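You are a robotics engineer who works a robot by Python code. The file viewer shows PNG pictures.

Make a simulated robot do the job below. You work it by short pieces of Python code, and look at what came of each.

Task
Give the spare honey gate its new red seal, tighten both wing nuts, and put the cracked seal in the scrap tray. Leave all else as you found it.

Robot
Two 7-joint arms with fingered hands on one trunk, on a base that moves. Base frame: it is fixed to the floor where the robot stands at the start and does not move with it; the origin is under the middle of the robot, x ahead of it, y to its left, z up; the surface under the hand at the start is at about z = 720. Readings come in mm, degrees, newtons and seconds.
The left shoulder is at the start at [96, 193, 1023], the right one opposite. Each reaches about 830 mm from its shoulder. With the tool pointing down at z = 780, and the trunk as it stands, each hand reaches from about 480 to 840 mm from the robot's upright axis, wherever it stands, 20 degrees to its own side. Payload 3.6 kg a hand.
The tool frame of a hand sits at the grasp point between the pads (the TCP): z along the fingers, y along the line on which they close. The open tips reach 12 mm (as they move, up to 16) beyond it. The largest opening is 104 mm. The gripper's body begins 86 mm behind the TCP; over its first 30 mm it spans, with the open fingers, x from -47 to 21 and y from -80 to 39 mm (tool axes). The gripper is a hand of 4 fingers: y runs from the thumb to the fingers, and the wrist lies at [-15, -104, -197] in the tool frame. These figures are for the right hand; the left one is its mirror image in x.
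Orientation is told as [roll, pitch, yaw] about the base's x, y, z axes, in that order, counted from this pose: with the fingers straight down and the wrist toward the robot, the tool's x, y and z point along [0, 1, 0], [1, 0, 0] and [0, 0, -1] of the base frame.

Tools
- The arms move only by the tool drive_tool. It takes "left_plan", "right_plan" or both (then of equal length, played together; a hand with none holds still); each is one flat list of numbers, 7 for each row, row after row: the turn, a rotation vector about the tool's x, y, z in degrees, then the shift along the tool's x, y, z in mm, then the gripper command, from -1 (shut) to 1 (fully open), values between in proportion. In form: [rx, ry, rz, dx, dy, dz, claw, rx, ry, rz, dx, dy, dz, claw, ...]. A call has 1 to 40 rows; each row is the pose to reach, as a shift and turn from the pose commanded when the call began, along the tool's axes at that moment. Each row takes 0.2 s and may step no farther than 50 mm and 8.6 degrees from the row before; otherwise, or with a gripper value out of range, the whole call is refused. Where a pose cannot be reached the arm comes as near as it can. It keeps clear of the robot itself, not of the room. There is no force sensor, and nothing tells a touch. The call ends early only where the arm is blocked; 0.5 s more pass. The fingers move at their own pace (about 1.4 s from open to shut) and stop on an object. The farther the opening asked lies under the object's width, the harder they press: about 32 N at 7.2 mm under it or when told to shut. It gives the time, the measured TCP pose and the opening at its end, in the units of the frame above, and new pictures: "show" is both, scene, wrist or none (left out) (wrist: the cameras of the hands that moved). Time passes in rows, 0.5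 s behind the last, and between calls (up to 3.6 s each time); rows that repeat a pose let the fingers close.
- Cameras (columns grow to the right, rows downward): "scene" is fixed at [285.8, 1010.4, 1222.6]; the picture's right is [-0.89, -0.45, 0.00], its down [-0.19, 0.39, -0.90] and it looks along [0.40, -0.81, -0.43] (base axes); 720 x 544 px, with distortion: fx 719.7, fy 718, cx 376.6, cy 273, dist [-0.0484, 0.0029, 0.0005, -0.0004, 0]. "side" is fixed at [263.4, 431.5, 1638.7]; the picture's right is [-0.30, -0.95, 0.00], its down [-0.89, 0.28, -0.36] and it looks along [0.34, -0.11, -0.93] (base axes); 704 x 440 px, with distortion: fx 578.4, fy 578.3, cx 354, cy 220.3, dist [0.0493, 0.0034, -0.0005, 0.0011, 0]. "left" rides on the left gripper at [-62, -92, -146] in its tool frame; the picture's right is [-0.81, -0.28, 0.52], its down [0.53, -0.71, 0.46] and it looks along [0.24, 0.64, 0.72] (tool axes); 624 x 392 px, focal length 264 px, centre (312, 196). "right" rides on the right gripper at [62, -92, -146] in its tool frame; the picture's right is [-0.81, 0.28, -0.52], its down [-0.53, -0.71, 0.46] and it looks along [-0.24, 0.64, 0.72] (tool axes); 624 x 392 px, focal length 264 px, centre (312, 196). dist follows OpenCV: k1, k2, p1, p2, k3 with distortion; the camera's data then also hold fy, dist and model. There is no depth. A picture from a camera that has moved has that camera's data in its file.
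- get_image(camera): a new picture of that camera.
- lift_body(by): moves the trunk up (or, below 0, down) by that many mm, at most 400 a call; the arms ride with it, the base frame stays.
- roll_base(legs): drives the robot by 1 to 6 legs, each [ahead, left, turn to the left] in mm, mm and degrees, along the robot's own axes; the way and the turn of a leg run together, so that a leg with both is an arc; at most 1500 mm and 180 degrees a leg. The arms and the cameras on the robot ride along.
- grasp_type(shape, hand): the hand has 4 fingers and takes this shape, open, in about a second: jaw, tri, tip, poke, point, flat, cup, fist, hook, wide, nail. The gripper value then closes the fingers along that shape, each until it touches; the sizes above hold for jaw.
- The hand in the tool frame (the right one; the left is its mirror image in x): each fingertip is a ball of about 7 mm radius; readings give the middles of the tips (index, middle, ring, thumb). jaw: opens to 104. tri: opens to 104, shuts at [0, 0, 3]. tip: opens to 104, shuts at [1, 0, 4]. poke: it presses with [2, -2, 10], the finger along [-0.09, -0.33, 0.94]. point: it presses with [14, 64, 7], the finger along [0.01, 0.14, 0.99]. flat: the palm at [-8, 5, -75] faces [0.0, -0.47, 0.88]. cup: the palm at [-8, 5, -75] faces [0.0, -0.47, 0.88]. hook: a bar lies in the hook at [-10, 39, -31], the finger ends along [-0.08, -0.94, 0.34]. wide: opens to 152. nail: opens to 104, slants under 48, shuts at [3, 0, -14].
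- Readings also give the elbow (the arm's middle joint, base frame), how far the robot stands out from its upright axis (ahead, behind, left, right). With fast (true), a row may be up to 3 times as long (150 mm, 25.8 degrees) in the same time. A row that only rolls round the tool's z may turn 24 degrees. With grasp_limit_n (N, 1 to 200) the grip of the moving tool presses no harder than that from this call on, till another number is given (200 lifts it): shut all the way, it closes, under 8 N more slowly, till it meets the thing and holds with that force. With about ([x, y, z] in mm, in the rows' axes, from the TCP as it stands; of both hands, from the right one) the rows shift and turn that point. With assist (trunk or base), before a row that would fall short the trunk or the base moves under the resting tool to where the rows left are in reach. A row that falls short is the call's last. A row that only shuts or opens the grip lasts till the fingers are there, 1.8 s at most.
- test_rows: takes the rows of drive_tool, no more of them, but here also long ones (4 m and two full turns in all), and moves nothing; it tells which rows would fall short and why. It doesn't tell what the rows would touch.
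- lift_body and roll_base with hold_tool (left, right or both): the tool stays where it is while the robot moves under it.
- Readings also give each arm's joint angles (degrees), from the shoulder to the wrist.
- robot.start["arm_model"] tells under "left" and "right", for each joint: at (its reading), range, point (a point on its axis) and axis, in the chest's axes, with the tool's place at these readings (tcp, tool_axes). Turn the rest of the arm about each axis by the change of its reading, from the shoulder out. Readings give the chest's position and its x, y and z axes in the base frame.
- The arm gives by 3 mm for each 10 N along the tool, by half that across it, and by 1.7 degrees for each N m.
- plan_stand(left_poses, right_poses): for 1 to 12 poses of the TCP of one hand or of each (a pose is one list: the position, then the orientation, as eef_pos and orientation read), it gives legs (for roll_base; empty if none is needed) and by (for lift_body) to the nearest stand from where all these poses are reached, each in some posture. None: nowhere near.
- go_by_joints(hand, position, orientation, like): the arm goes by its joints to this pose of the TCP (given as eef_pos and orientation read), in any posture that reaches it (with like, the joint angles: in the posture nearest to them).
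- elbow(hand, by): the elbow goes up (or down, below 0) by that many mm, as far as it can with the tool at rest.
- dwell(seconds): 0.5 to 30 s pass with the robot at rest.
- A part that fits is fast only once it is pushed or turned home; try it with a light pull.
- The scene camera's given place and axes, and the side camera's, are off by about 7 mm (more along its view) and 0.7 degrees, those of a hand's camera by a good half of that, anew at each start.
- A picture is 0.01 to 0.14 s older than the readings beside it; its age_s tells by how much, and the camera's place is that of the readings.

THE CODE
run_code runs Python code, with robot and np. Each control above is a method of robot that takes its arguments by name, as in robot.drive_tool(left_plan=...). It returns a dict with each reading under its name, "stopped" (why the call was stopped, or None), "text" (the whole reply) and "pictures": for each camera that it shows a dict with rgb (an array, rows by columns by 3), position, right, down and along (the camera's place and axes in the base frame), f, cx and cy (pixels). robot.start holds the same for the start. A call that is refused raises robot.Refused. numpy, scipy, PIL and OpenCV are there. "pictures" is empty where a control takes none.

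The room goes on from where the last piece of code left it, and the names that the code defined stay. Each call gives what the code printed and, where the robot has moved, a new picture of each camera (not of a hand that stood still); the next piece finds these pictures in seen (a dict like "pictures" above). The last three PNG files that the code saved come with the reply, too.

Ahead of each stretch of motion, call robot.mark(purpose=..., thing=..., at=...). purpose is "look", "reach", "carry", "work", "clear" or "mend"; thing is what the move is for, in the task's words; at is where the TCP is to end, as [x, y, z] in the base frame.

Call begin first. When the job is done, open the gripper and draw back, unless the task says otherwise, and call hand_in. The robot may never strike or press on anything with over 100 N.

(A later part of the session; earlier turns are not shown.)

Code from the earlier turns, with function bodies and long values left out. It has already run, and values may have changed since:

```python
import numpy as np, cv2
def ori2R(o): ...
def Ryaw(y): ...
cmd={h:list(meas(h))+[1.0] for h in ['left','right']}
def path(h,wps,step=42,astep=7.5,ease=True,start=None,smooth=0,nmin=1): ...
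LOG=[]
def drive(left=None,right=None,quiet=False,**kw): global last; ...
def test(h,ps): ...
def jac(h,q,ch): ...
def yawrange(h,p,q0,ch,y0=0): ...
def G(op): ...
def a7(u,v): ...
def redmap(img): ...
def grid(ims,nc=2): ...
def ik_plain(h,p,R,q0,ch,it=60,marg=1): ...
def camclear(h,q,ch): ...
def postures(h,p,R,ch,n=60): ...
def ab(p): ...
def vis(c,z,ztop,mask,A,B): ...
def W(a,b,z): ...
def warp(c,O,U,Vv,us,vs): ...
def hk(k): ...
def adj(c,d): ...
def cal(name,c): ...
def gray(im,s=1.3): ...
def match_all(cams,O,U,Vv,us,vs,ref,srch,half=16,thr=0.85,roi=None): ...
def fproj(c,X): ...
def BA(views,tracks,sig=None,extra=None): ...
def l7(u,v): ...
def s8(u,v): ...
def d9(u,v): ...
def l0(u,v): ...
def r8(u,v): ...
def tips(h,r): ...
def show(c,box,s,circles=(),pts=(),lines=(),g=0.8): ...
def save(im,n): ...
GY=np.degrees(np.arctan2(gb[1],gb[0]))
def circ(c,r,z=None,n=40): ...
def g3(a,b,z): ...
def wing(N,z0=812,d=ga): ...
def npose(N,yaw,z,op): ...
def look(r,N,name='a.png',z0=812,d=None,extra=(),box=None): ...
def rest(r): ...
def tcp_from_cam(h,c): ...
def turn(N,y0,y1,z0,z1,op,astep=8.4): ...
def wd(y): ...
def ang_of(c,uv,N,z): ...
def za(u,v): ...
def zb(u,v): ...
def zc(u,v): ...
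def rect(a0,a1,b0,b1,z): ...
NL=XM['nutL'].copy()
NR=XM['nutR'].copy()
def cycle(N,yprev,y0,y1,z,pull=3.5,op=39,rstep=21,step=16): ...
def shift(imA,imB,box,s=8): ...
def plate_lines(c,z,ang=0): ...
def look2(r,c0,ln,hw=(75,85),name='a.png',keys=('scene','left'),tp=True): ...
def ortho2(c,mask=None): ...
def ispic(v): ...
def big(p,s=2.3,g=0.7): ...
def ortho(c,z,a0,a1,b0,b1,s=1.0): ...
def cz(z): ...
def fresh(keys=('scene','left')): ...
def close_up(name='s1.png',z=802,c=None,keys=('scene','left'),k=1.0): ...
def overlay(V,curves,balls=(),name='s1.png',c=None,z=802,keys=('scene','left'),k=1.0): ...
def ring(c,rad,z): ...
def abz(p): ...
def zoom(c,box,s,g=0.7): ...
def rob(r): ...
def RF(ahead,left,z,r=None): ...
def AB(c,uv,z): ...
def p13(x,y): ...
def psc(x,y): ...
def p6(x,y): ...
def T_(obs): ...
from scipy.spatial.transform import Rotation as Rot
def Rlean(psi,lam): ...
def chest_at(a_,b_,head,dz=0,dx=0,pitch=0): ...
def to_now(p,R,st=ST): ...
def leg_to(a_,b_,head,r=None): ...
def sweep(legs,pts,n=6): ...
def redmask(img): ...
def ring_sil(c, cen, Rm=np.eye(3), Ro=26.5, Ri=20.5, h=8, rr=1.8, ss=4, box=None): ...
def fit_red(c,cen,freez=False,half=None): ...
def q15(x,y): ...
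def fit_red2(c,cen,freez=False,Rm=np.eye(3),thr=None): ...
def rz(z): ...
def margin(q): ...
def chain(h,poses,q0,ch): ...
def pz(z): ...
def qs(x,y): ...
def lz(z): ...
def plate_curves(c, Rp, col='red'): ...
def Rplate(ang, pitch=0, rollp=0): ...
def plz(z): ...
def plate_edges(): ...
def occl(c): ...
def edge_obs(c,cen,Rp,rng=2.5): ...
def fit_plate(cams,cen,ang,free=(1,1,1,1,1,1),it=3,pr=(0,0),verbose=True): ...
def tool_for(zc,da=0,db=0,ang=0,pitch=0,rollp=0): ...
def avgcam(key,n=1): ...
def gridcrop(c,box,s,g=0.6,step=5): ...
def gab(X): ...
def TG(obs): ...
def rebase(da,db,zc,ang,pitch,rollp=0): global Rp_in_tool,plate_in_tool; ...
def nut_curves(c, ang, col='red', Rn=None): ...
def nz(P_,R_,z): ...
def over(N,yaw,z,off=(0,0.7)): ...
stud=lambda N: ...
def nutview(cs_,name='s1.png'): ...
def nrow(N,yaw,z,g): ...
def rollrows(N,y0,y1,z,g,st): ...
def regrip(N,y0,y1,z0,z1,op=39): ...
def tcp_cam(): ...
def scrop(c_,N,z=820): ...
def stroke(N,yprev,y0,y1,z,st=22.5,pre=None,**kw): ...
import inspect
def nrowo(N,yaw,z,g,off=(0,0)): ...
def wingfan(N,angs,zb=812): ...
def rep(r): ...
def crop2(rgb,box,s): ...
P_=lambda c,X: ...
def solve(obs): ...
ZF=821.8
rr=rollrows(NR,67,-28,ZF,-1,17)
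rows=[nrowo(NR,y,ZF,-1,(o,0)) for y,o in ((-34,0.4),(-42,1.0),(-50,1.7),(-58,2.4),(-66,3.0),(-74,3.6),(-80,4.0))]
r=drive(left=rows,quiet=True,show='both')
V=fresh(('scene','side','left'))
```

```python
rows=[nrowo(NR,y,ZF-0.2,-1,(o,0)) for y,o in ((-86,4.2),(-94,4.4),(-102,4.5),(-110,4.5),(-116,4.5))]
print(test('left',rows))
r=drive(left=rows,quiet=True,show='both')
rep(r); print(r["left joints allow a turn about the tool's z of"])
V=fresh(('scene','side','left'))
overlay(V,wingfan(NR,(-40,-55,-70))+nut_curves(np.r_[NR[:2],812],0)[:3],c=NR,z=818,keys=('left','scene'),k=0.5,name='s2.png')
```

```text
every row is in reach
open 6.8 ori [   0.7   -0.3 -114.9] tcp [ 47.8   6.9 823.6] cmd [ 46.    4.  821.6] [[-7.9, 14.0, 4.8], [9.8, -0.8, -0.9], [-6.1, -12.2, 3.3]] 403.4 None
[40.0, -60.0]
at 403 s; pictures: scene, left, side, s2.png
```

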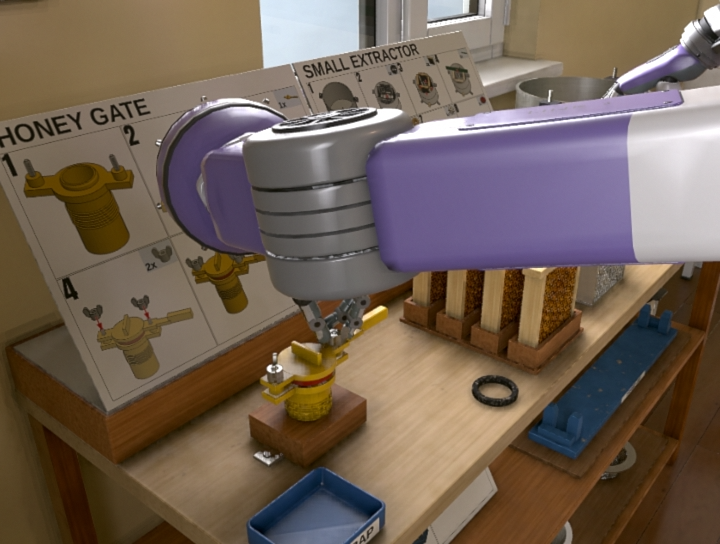

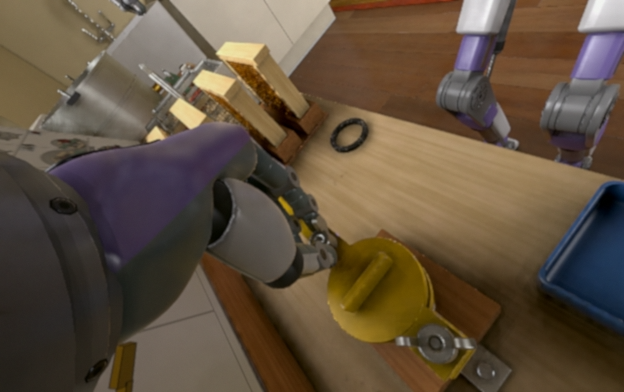

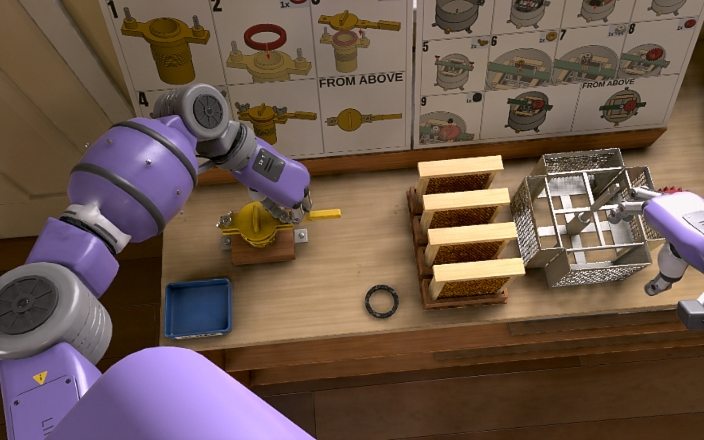

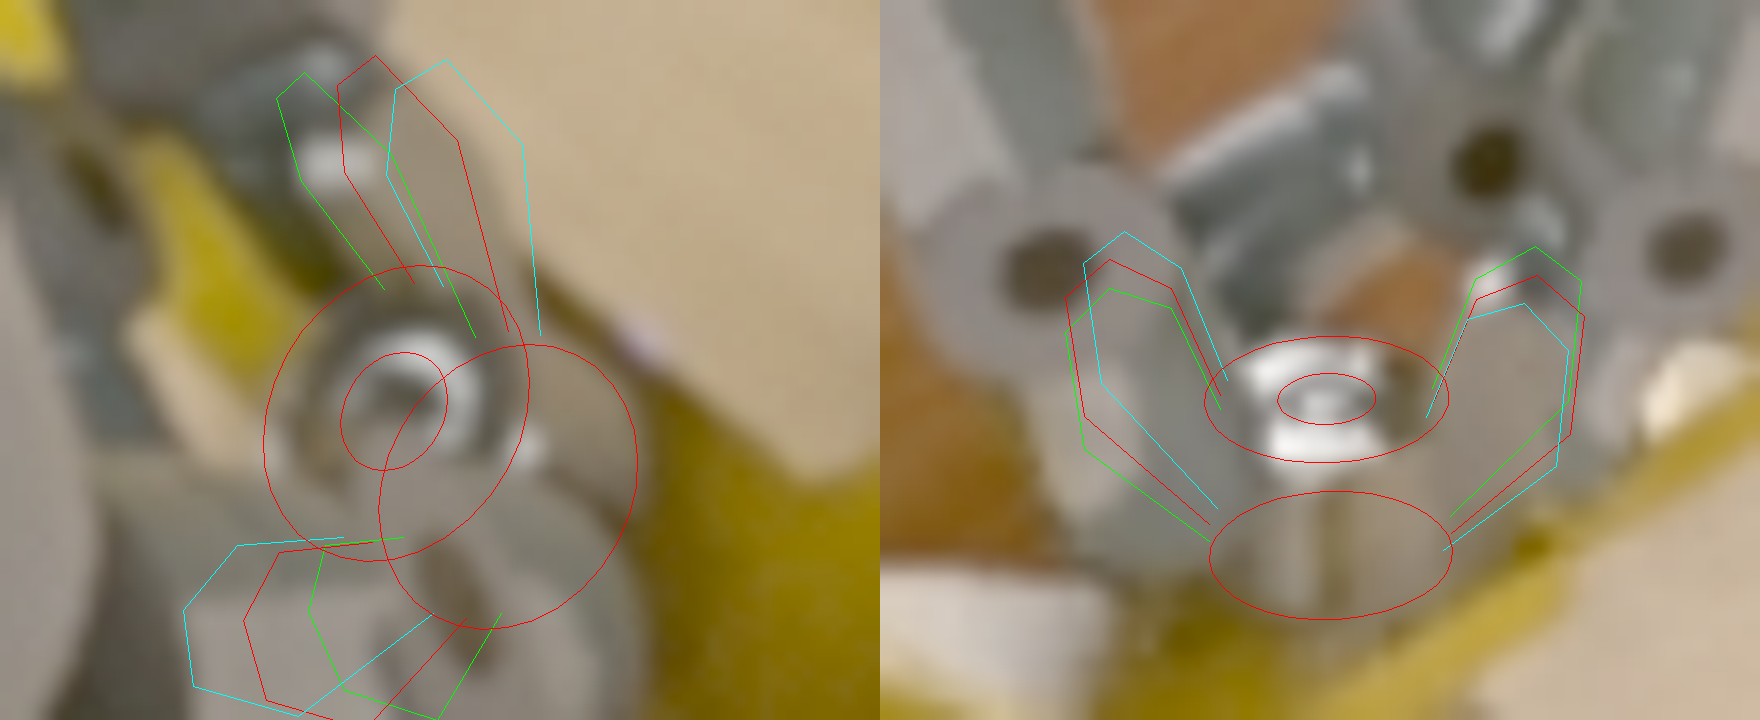

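```python
rows=[nrowo(NR,y,ZF-0.4,-1,(o,0)) for y,o in ((-121,4.6),(-128,4.8),(-135,4.8))]
t=test('left',rows); print(t)
if t.startswith('every'):
    r=drive(left=rows,quiet=True,show='both')
    rep(r); print(r["left joints allow a turn about the tool's z of"],r['left_joint angles'])
    V=fresh(('scene','side','left')); V_nr1=V
    overlay(V,wingfan(NR,(-50,-65,-80))+nut_curves(np.r_[NR[:2],812],0)[:3],c=NR,z=818,keys=('left','scene'),k=0.5,name='s2.png')
```

```text
every row is in reach
open 5.8 ori [   1.    -0.1 -133.7] tcp [ 52.    7.4 824.5] cmd [ 47.4   3.4 821.4] [[-8.4, 12.0, 5.1], [9.5, -0.4, -2.2], [-14.2, -12.2, 1.9]] 404.5 None
[30.0, -80.0] [109.9, 16.8, -93.4, 43.8, 123.0, -90.3, -111.6]
at 404 s; pictures: scene, left, side, s2.png
```

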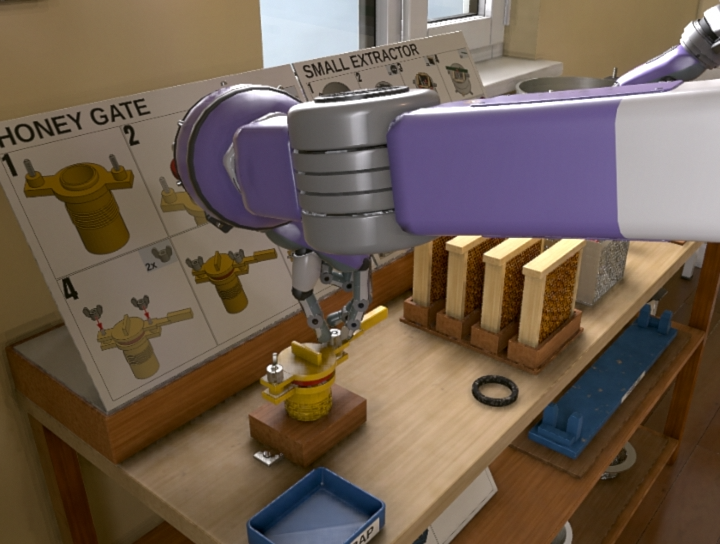

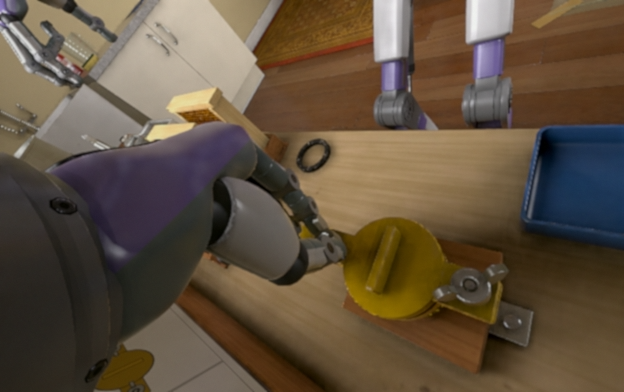

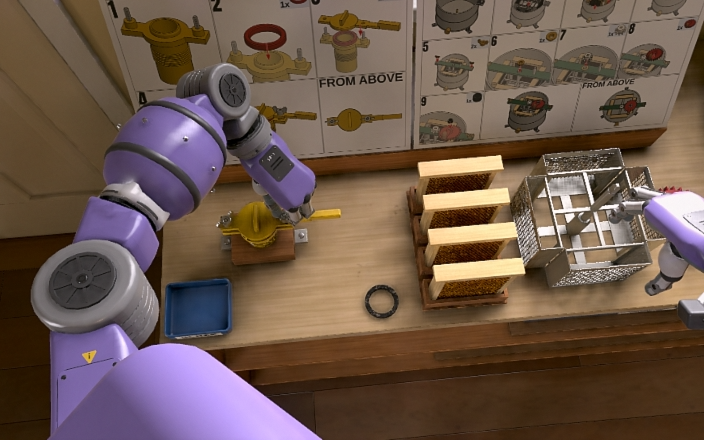

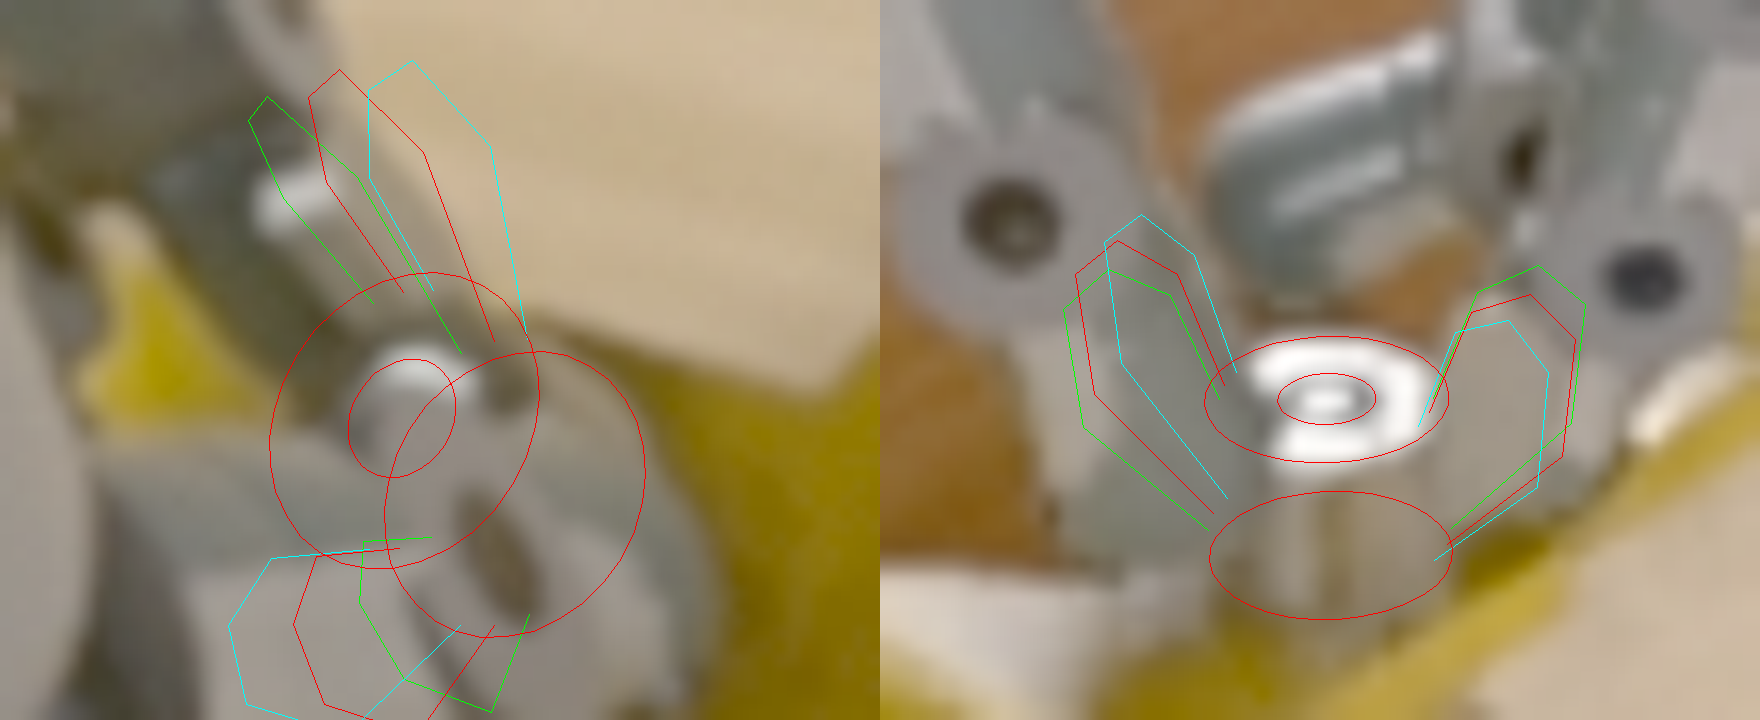

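```python
rel=[nrowo(NR,-127,821.6,-1,(5.5,0)),nrowo(NR,-119,821.8,G(12),(5.5,0)),nrowo(NR,-119,821.8,G(38),(5.5,0))]
s=rel[-1]
rel+=[(np.r_[s[0][:2],832],s[1],G(38)),(np.r_[s[0][:2],848],s[1],G(38))]
# ring position from the side camera and the hand camera
Vs=fresh(('scene','side','left'))
RC=W(349,55,723.5)
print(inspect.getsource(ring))
def rc(c,z): return [(np.array(ring(c,26,z)),'red'),(np.array(ring(c,19,z)),'red')] if not isinstance(ring(c,26,z),(list,tuple)) else None
print(type(ring(RC,26,727)))
YS=-25
Rs=Ryaw(GY+YS)@Rot.from_euler('x',-1,degrees=True).as_matrix()
hovS=np.r_[RC[:2],760]
s2=rel[-1]
wp=[(W(235,160,862),Ryaw(GY-98),G(42)),(W(325,80,835),Ryaw(GY-52),G(54)),(hovS,Rs,G(58))]
mv=path('left',wp,step=34,astep=8.1,start=s2,smooth=0.7)
for p in mv: print(np.round(abz(p[0]),1))
print(test('left',rel)); print(test('left',rel+mv))
TR=W(60,70,745)
print(test('left',rel+mv+[(np.r_[RC[:2],733],Rs,0),(np.r_[RC[:2],768],Rs,0),(np.r_[TR[:2],768],Rs,0),(np.r_[TR[:2],738],Rs,0),(np.r_[TR[:2],830],Rs,0)]))
```

```text
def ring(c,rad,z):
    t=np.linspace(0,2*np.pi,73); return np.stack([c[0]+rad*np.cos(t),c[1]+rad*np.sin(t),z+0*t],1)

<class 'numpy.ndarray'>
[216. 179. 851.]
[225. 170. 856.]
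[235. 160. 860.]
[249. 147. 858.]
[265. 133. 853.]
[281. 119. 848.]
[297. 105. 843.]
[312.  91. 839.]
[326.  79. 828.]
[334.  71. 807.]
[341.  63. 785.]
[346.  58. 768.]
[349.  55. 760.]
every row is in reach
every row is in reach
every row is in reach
at 404 s; pictures: scene, side
```

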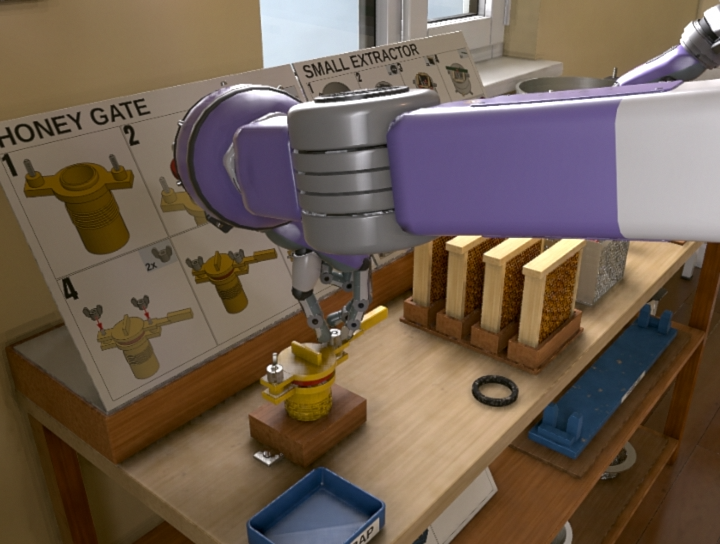

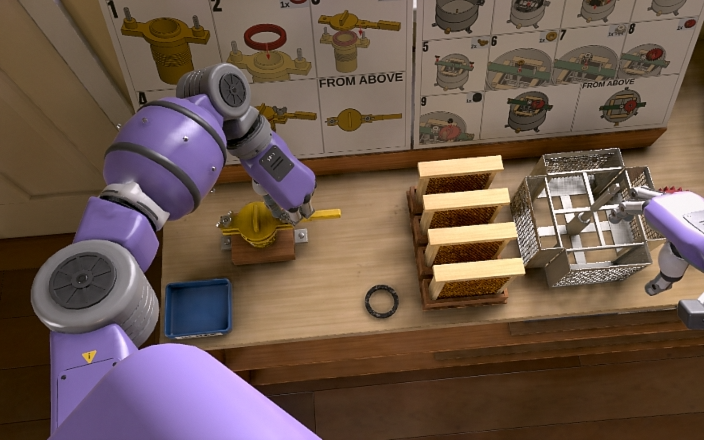

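```python
robot.mark(purpose='clear',thing='right wing nut',at=list(rel[-1][0]))
r=drive(left=rel,quiet=True,show='wrist'); rep(r)
V_nr2={'left':cal('left',r['pictures']['left'])}
robot.mark(purpose='reach',thing='cracked seal',at=list(hovS))
r=drive(left=mv,quiet=True,show='both')
print(abz(r['left_eef_pos']),np.round(np.array(r['left_eef_pos'])-hovS,1),r['left_orientation'],r['left_opening'],r['time_s'],r['stopped'])
V=fresh(('scene','side','left'))
V_nr2['side']=V['side']
overlay(V_nr2,wingfan(NR,(-40,-55,-70))+wingfan(NL,(45,)),c=NR,z=818,keys=('left','side'),k=0.5,name='s2.png')
overlay(V,[(ring(RC,26,726.5),'red'),(ring(RC,19,726.5),'red')],c=RC,z=724,keys=('left','side'),k=0.8,name='s1.png')
```

```text
open 36.9 ori [   0.    -0.2 -119.1] tcp [ 46.6   3.  847.9] cmd [ 46.6   4.8 848. ] [[-7.6, 26.5, 4.3], [8.9, 27.4, 4.1], [0.2, -27.4, 3.5]] 406.8 None
[348.  56. 763.] [1.  1.  2.6] [-0.4, -0.9, -37.3] 56.9 409.9 None
at 410 s; pictures: scene, left, side, s2.png, s1.png
```

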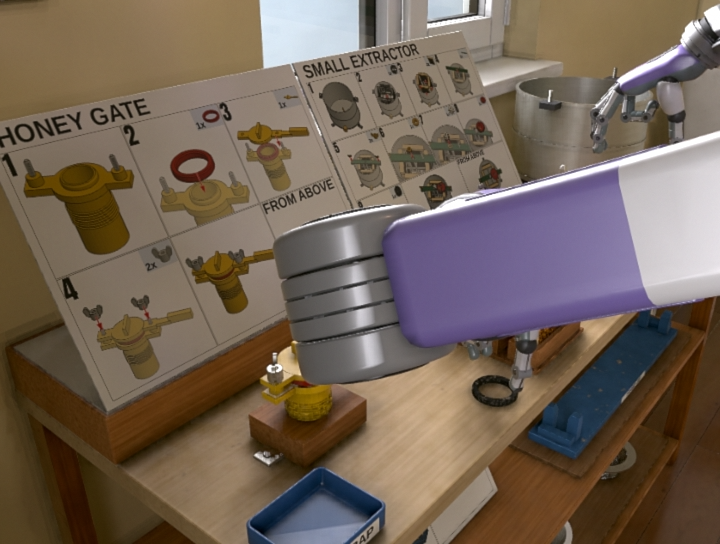

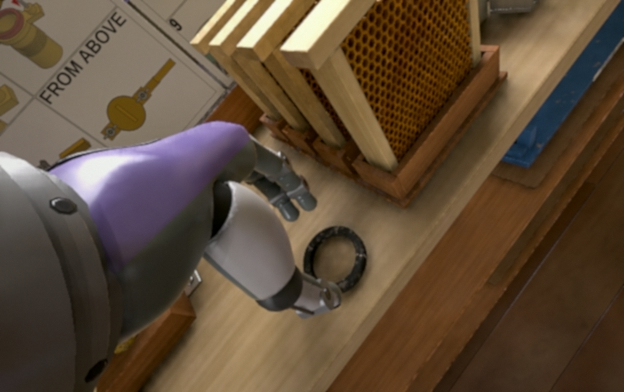

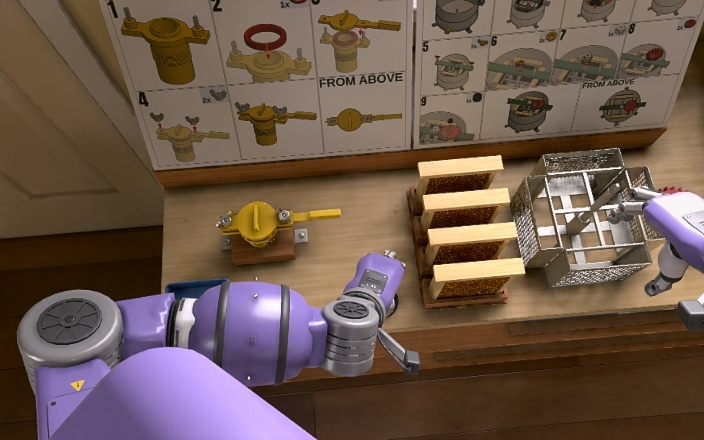

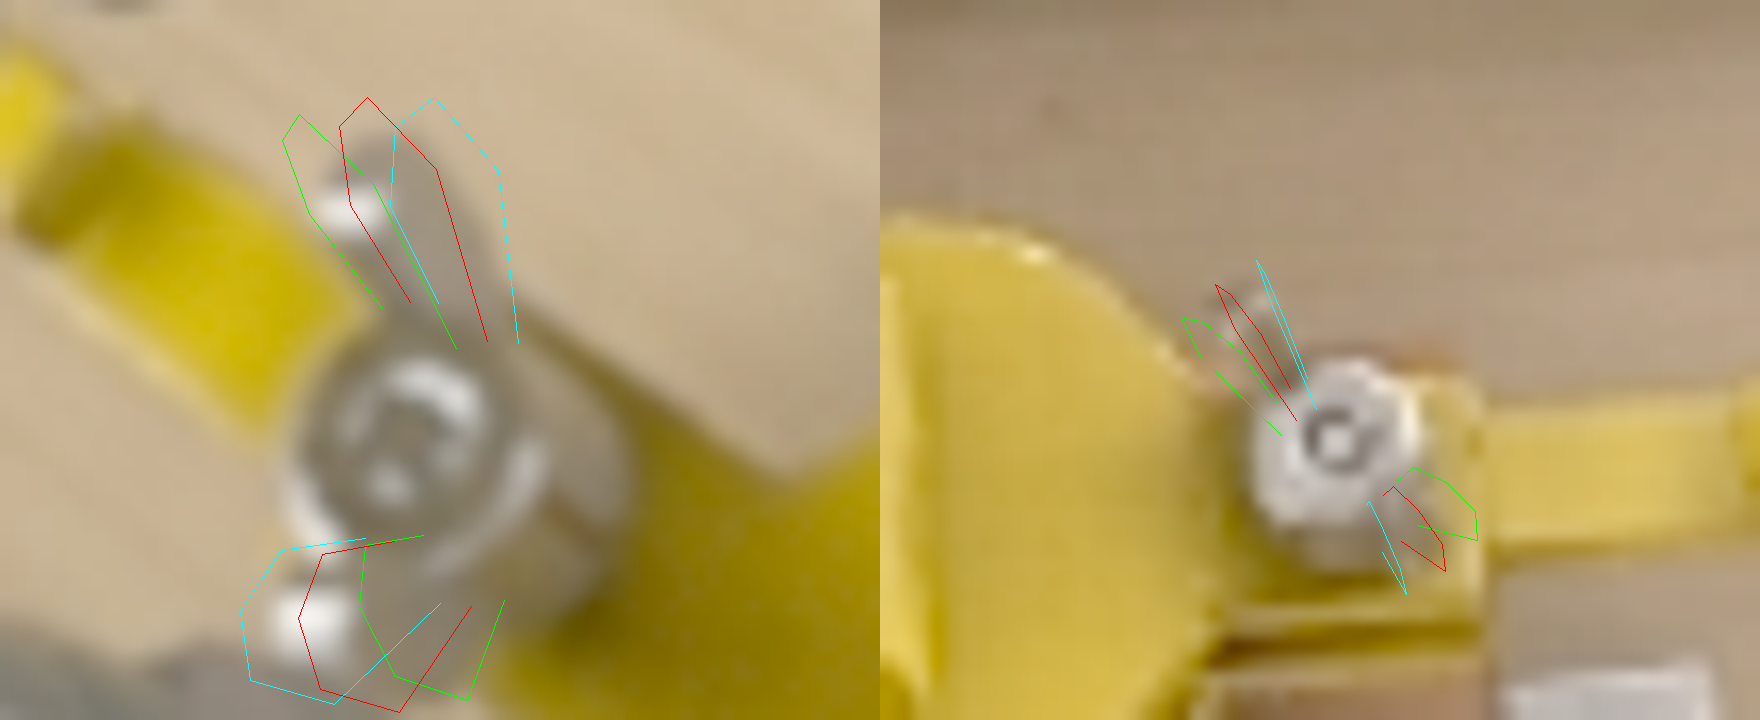

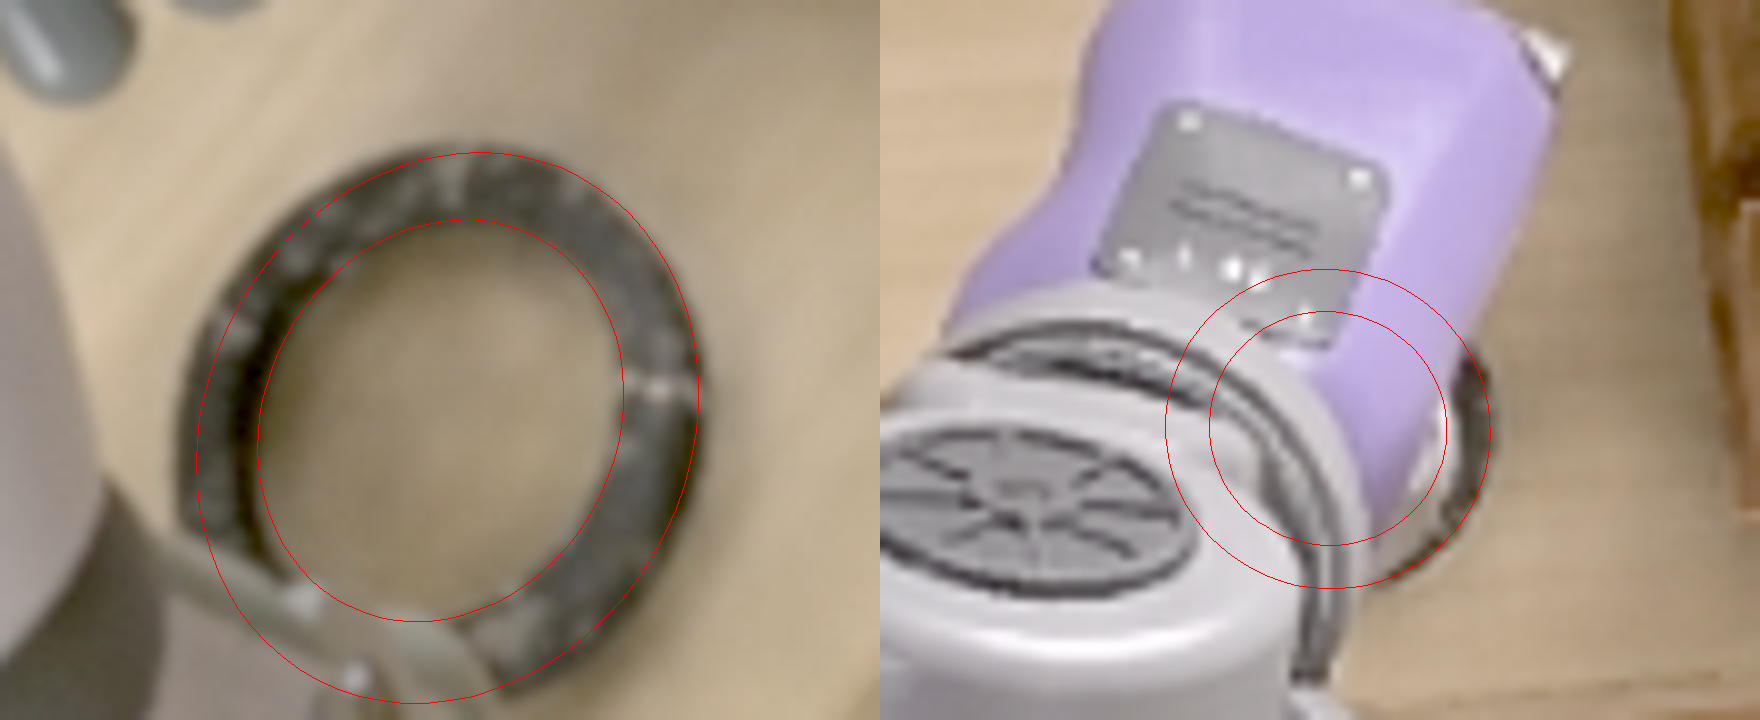

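```python
for i in range(44,58):
    r_=LOG[i]; print(i,r_['time_s'],np.round(abz(r_['left_eef_pos']),1),r_['left_eef_pos'][2],r_['left_orientation'],r_['left_opening'],[r_['left_fingertips'][j] for j in (0,1,3)])
print(r['left_fingertips'],r['left_eef_pos'])
overlay(V,[(ring(RC,26,726.5),'red')],balls=[(np.array(r['left_eef_pos'])+ori2R(r['left_orientation'])@np.array(r['left_fingertips'][j]),7,'lime') for j in (0,1,3)],c=RC,z=745,keys=('left','scene'),k=1.0,name='s1.png')
```

```text
44 178.5 [166. 179. 840.] 839.9 [-0.1, 0.0, -12.4] 46.0 [[-9.5, 29.9, 4.2], [9.1, 30.1, 4.0], [0.4, -32.8, 2.9]]
45 181.0 [349.  56. 732.] 731.9 [-0.1, -0.1, -4.7] 45.3 [[-8.0, 29.6, 4.2], [8.8, 29.6, 4.4], [-0.8, -32.7, 3.5]]
46 183.3 [329.  51. 811.] 811.0 [0.0, 0.1, -6.8] 61.2 [[-8.3, 37.1, 4.2], [8.8, 36.2, 4.4], [0.0, -39.1, 2.4]]
47 197.8 [1109. -215.  810.] 810.2 [0.3, 0.1, -6.2] 61.2 [[-8.3, 37.1, 4.2], [8.8, 36.2, 4.4], [0.0, -39.1, 2.4]]
48 199.8 [ 922. -181.  927.] 927.2 [-0.1, -0.2, -11.7] 61.3 [[-8.3, 37.1, 4.2], [8.8, 36.2, 4.4], [0.0, -39.1, 2.4]]
49 211.9 [1002.  -88.  927.] 926.6 [-0.1, -0.1, 28.8] 61.3 [[-8.3, 37.1, 4.2], [8.8, 36.2, 4.4], [0.0, -39.1, 2.4]]
50 215.2 [1002.  -88.  927.] 926.6 [-0.1, -0.1, 28.9] 61.3 [[-8.3, 37.1, 4.2], [8.8, 36.2, 4.4], [0.0, -39.1, 2.4]]
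51 216.6 [1002.  -89.  927.] 926.8 [-0.1, -0.1, 28.9] 61.3 [[-8.3, 37.1, 4.2], [8.8, 36.2, 4.4], [0.0, -39.1, 2.4]]
52 219.8 [1002.  -88.  927.] 926.6 [-0.1, -0.1, 28.8] 61.3 [[-8.3, 37.1, 4.2], [8.8, 36.2, 4.4], [0.0, -39.1, 2.4]]
53 234.8 [-37.  41. 928.] 928.3 [-0.1, -0.1, -10.9] 61.3 [[-8.3, 37.1, 4.2], [8.8, 36.2, 4.4], [0.0, -39.1, 2.4]]
54 238.2 [-37.  41. 928.] 928.3 [-0.1, -0.1, -10.9] 61.3 [[-8.3, 37.1, 4.2], [8.8, 36.2, 4.4], [0.0, -39.1, 2.4]]
55 241.0 [358. 165. 761.] 761.2 [-0.3, -0.7, -51.4] 56.7 [[-8.1, 35.3, 3.4], [8.6, 36.0, 3.7], [-0.4, -35.4, 3.4]]
56 243.8 [365. 168. 732.] 731.7 [-0.2, -0.7, -51.4] 46.5 [[-7.8, 28.4, 4.8], [8.9, 29.4, 3.2], [1.0, -34.2, 2.3]]
57 247.3 [165. 179. 819.] 819.2 [0.0, -0.9, -37.3] 46.3 [[-7.8, 28.4, 4.8], [8.9, 29.4, 3.2], [0.6, -33.8, 3.0]]
[[-7.0, 34.4, 4.5], [9.7, 35.9, 3.7], [25.3, -7.0, -56.2], [0.3, -35.9, 2.4]] [458.3, 327.5, 762.6]
at 410 s; pictures: s1.png
```

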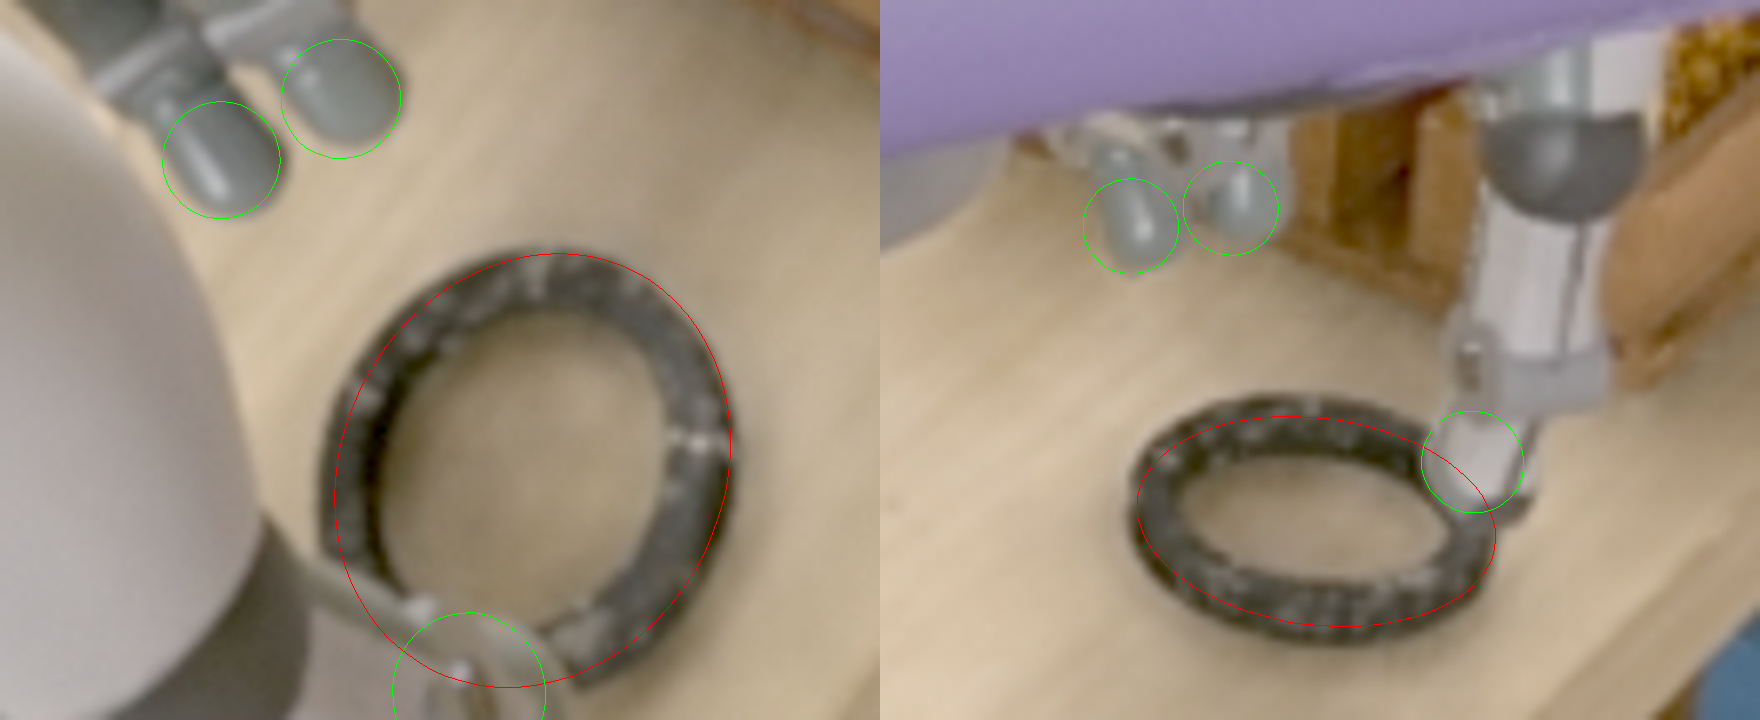

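```python
cmd['left'][0]=np.array(r['left_eef_pos'],float)
gxy=RC[:2]-0.3*Rs[:2,1]
robot.mark(purpose='reach',thing='cracked seal',at=[gxy[0],gxy[1],731.9])
rows=[(np.r_[gxy,z],Rs,G(58)) for z in (752,742,736,733,731.9)]+[(np.r_[gxy,731.9],Rs,-1)]
r=drive(left=rows,quiet=True,show='wrist',grasp_limit_n=7)
print(abz(r['left_eef_pos']),r['left_eef_pos'],r['left_orientation'],r['left_opening'],[r['left_fingertips'][j] for j in (0,1,3)],r['time_s'],r['stopped'])
V=fresh(('scene','side','left'))
overlay(V,[(ring(RC,26,726.5),'red')],c=RC,z=728,keys=('left','scene'),k=0.9,name='s1.png')
```

```text
[352.  52. 732.] [453.3, 324.4, 732.3] [-0.3, -0.8, -37.7] 46.9 [[-9.2, 27.5, 3.8], [9.3, 28.6, 4.4], [0.0, -35.3, 2.8]] 411.9 None
at 412 s; pictures: scene, left, side, s1.png
```

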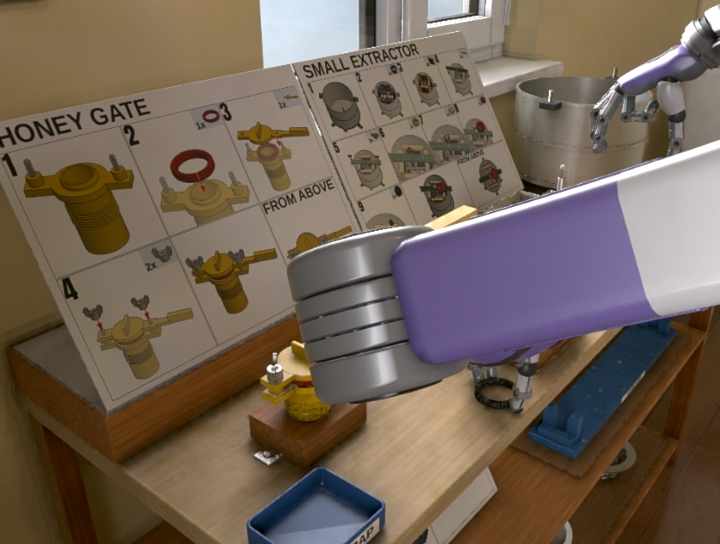

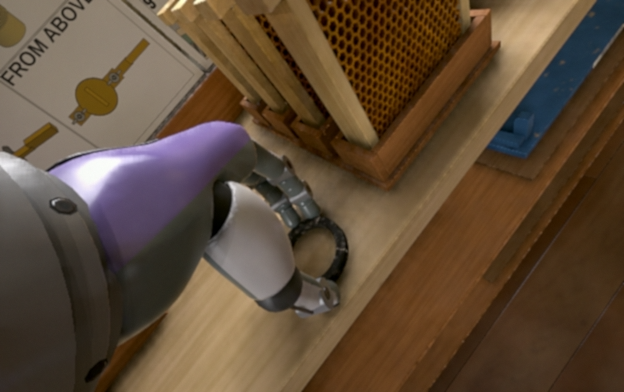

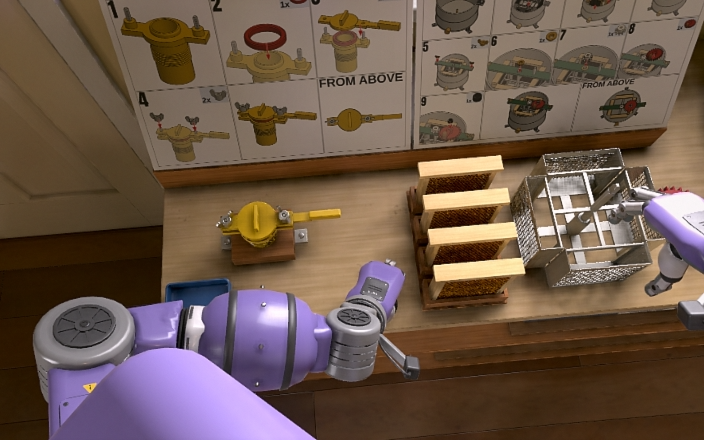

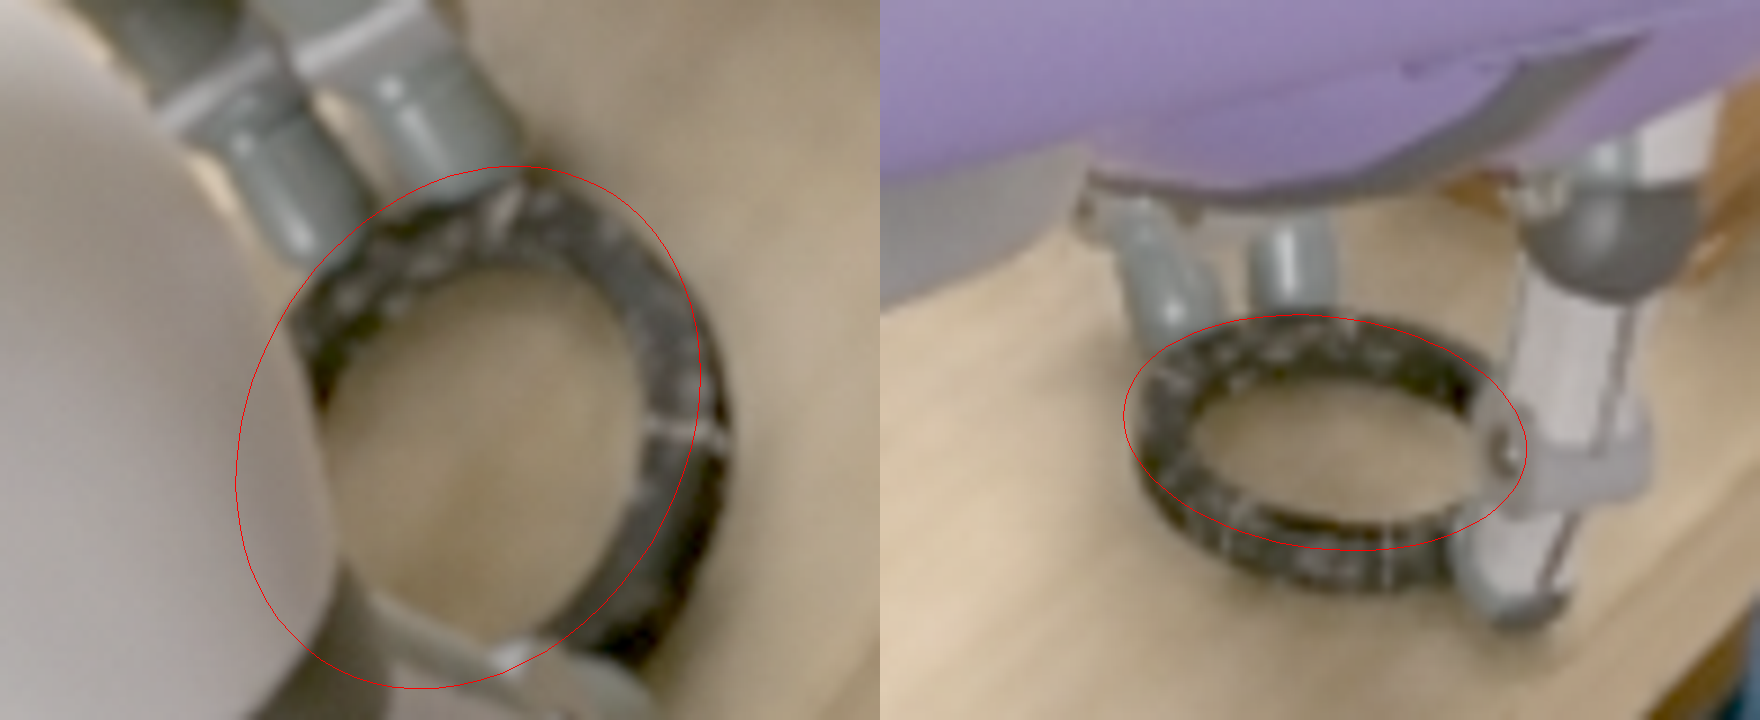

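```python
def rect(a0,a1,b0,b1,z): return np.array([W(a0,b0,z),W(a1,b0,z),W(a1,b1,z),W(a0,b1,z),W(a0,b0,z)])
cur=[(rect(10,110,30,111,747),'red'),(rect(13,107,33,108,726),'lime')]
overlay(V_nr1,cur,c=W(60,70,740),z=738,keys=('side','scene'),k=1.4,name='s1.png')
Lp=[r_ for r_ in LOG if abs(r_['time_s']-325.9)<0.05][0]
overlay({'left':cal('left',Lp['pictures']['left'])},cur,c=W(60,70,740),z=738,keys=('left',),k=1.7,name='s2.png')
Pm=np.array(r['left_eef_pos'])
Rt=Ryaw(GY-55)@Rot.from_euler('x',-1,degrees=True).as_matrix()
p0=cmd['left'][0]
lift=[(np.r_[p0[:2],z],Rs,-1) for z in (734,738,745)]
TRp=W(60,70,744)
wp=[(W(343,55,768),Rs,-1),(W(70,69,772),Rt,-1),(W(60,70,764),Rt,-1)]
mv=path('left',wp,step=30,astep=7,start=lift[-1],smooth=0.7)
dn=[(W(60,70,z),Rt,-1) for z in (755,748,744)]
for p in mv: print(np.round(abz(p[0]),1))
print(test('left',lift+mv+dn))
```

```text
[345.  55. 758.]
[323.  56. 768.]
[294.  57. 769.]
[265.  59. 769.]
[236.  60. 770.]
[206.  62. 770.]
[177.  63. 770.]
[148.  65. 771.]
[119.  66. 771.]
[ 89.  68. 772.]
[ 69.  69. 769.]
[ 60.  70. 764.]
every row is in reach
at 412 s; pictures: scene, side, s1.png, s2.png
```

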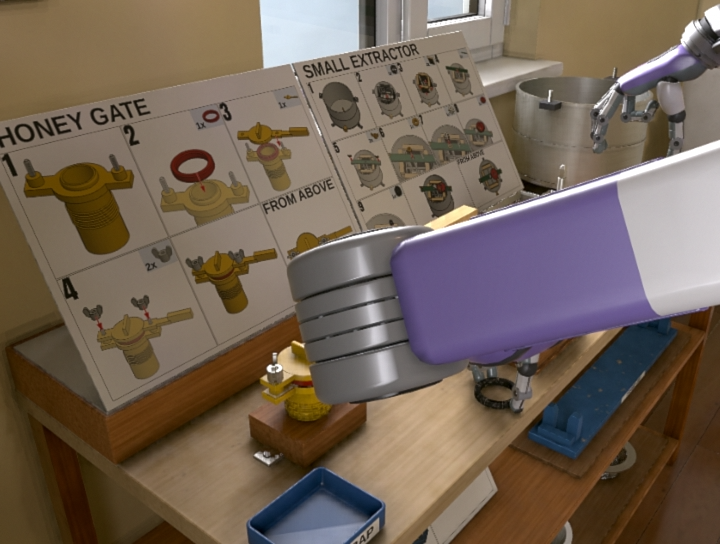

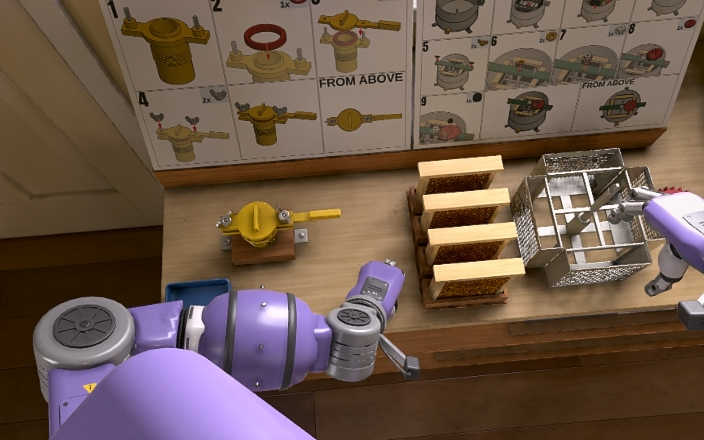

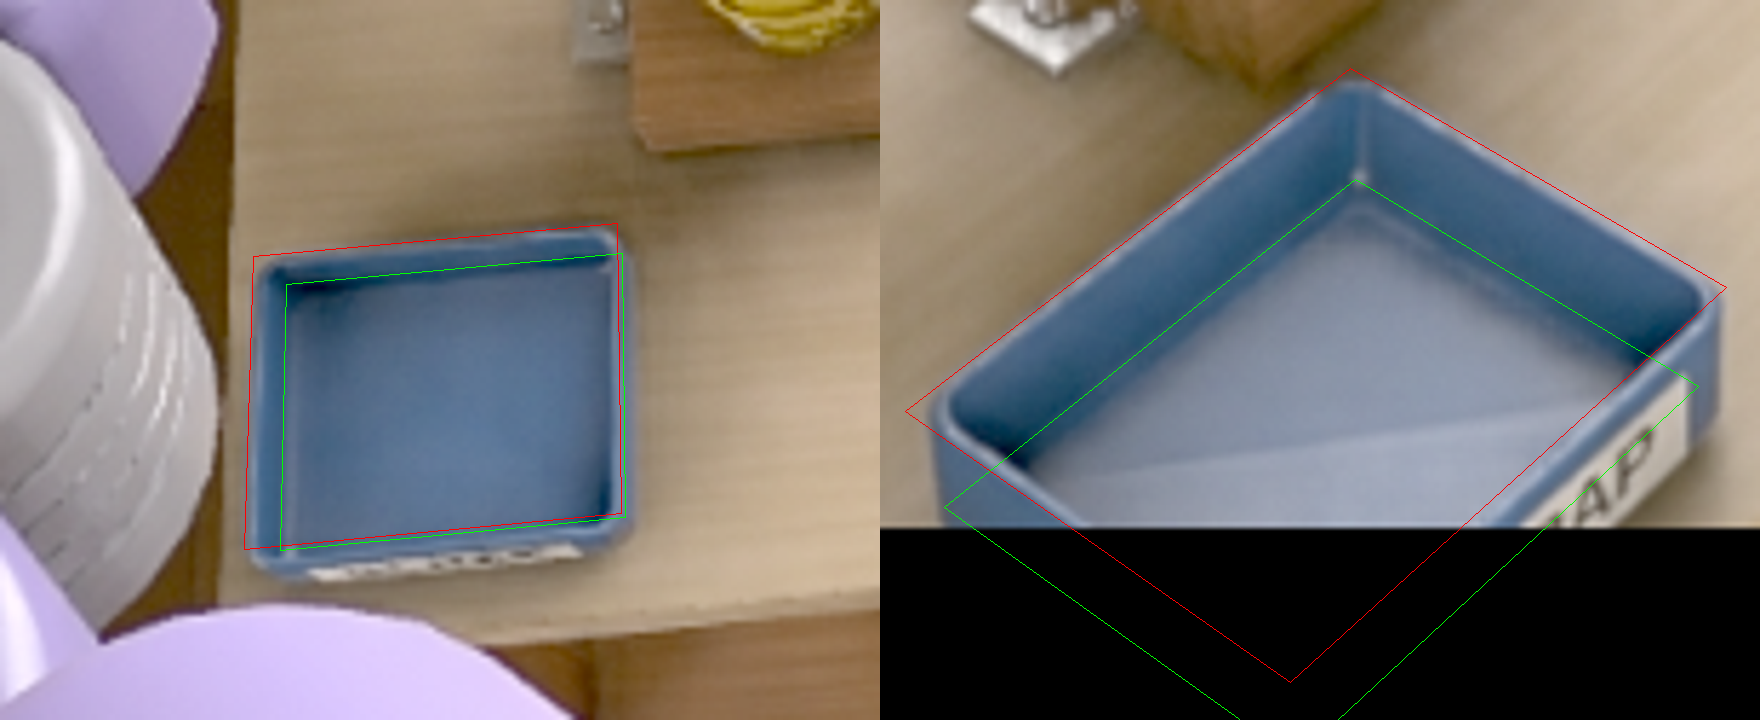

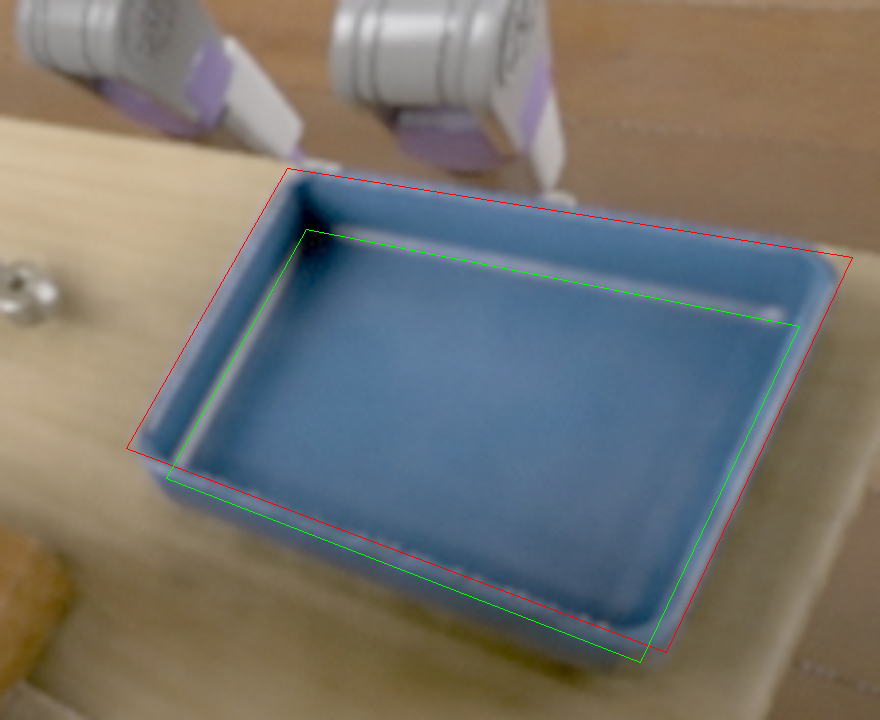

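```python
robot.mark(purpose='carry',thing='cracked seal',at=list(W(60,70,744)))
r=drive(left=lift,quiet=True)
print(r['left_eef_pos'],r['left_opening'],[r['left_fingertips'][j] for j in (0,1,3)])
if r['left_opening']>43:
    r=drive(left=mv,quiet=True,show='both')
    print(abz(r['left_eef_pos']),np.round(np.array(r['left_eef_pos'])-cmd['left'][0],1),r['left_orientation'],r['left_opening'],[r['left_fingertips'][j] for j in (0,1,3)],r['time_s'],r['stopped'])
V=fresh(('scene','side','left'))
overlay(V,cur,c=W(60,70,740),z=745,keys=('left','side'),k=1.5,name='s1.png')
```

```text
[455.1, 325.2, 742.7] 45.3 [[-7.1, 26.9, 4.2], [9.3, 28.6, 4.4], [0.4, -34.3, 3.5]]
[ 61.  66. 763.] [-3.6  0.2 -1. ] [0.0, -0.8, -67.2] 45.0 [[-7.1, 26.9, 4.2], [9.3, 28.6, 4.4], [0.4, -34.3, 3.5]] 415.8 None
at 416 s; pictures: scene, left, side, s1.png
```

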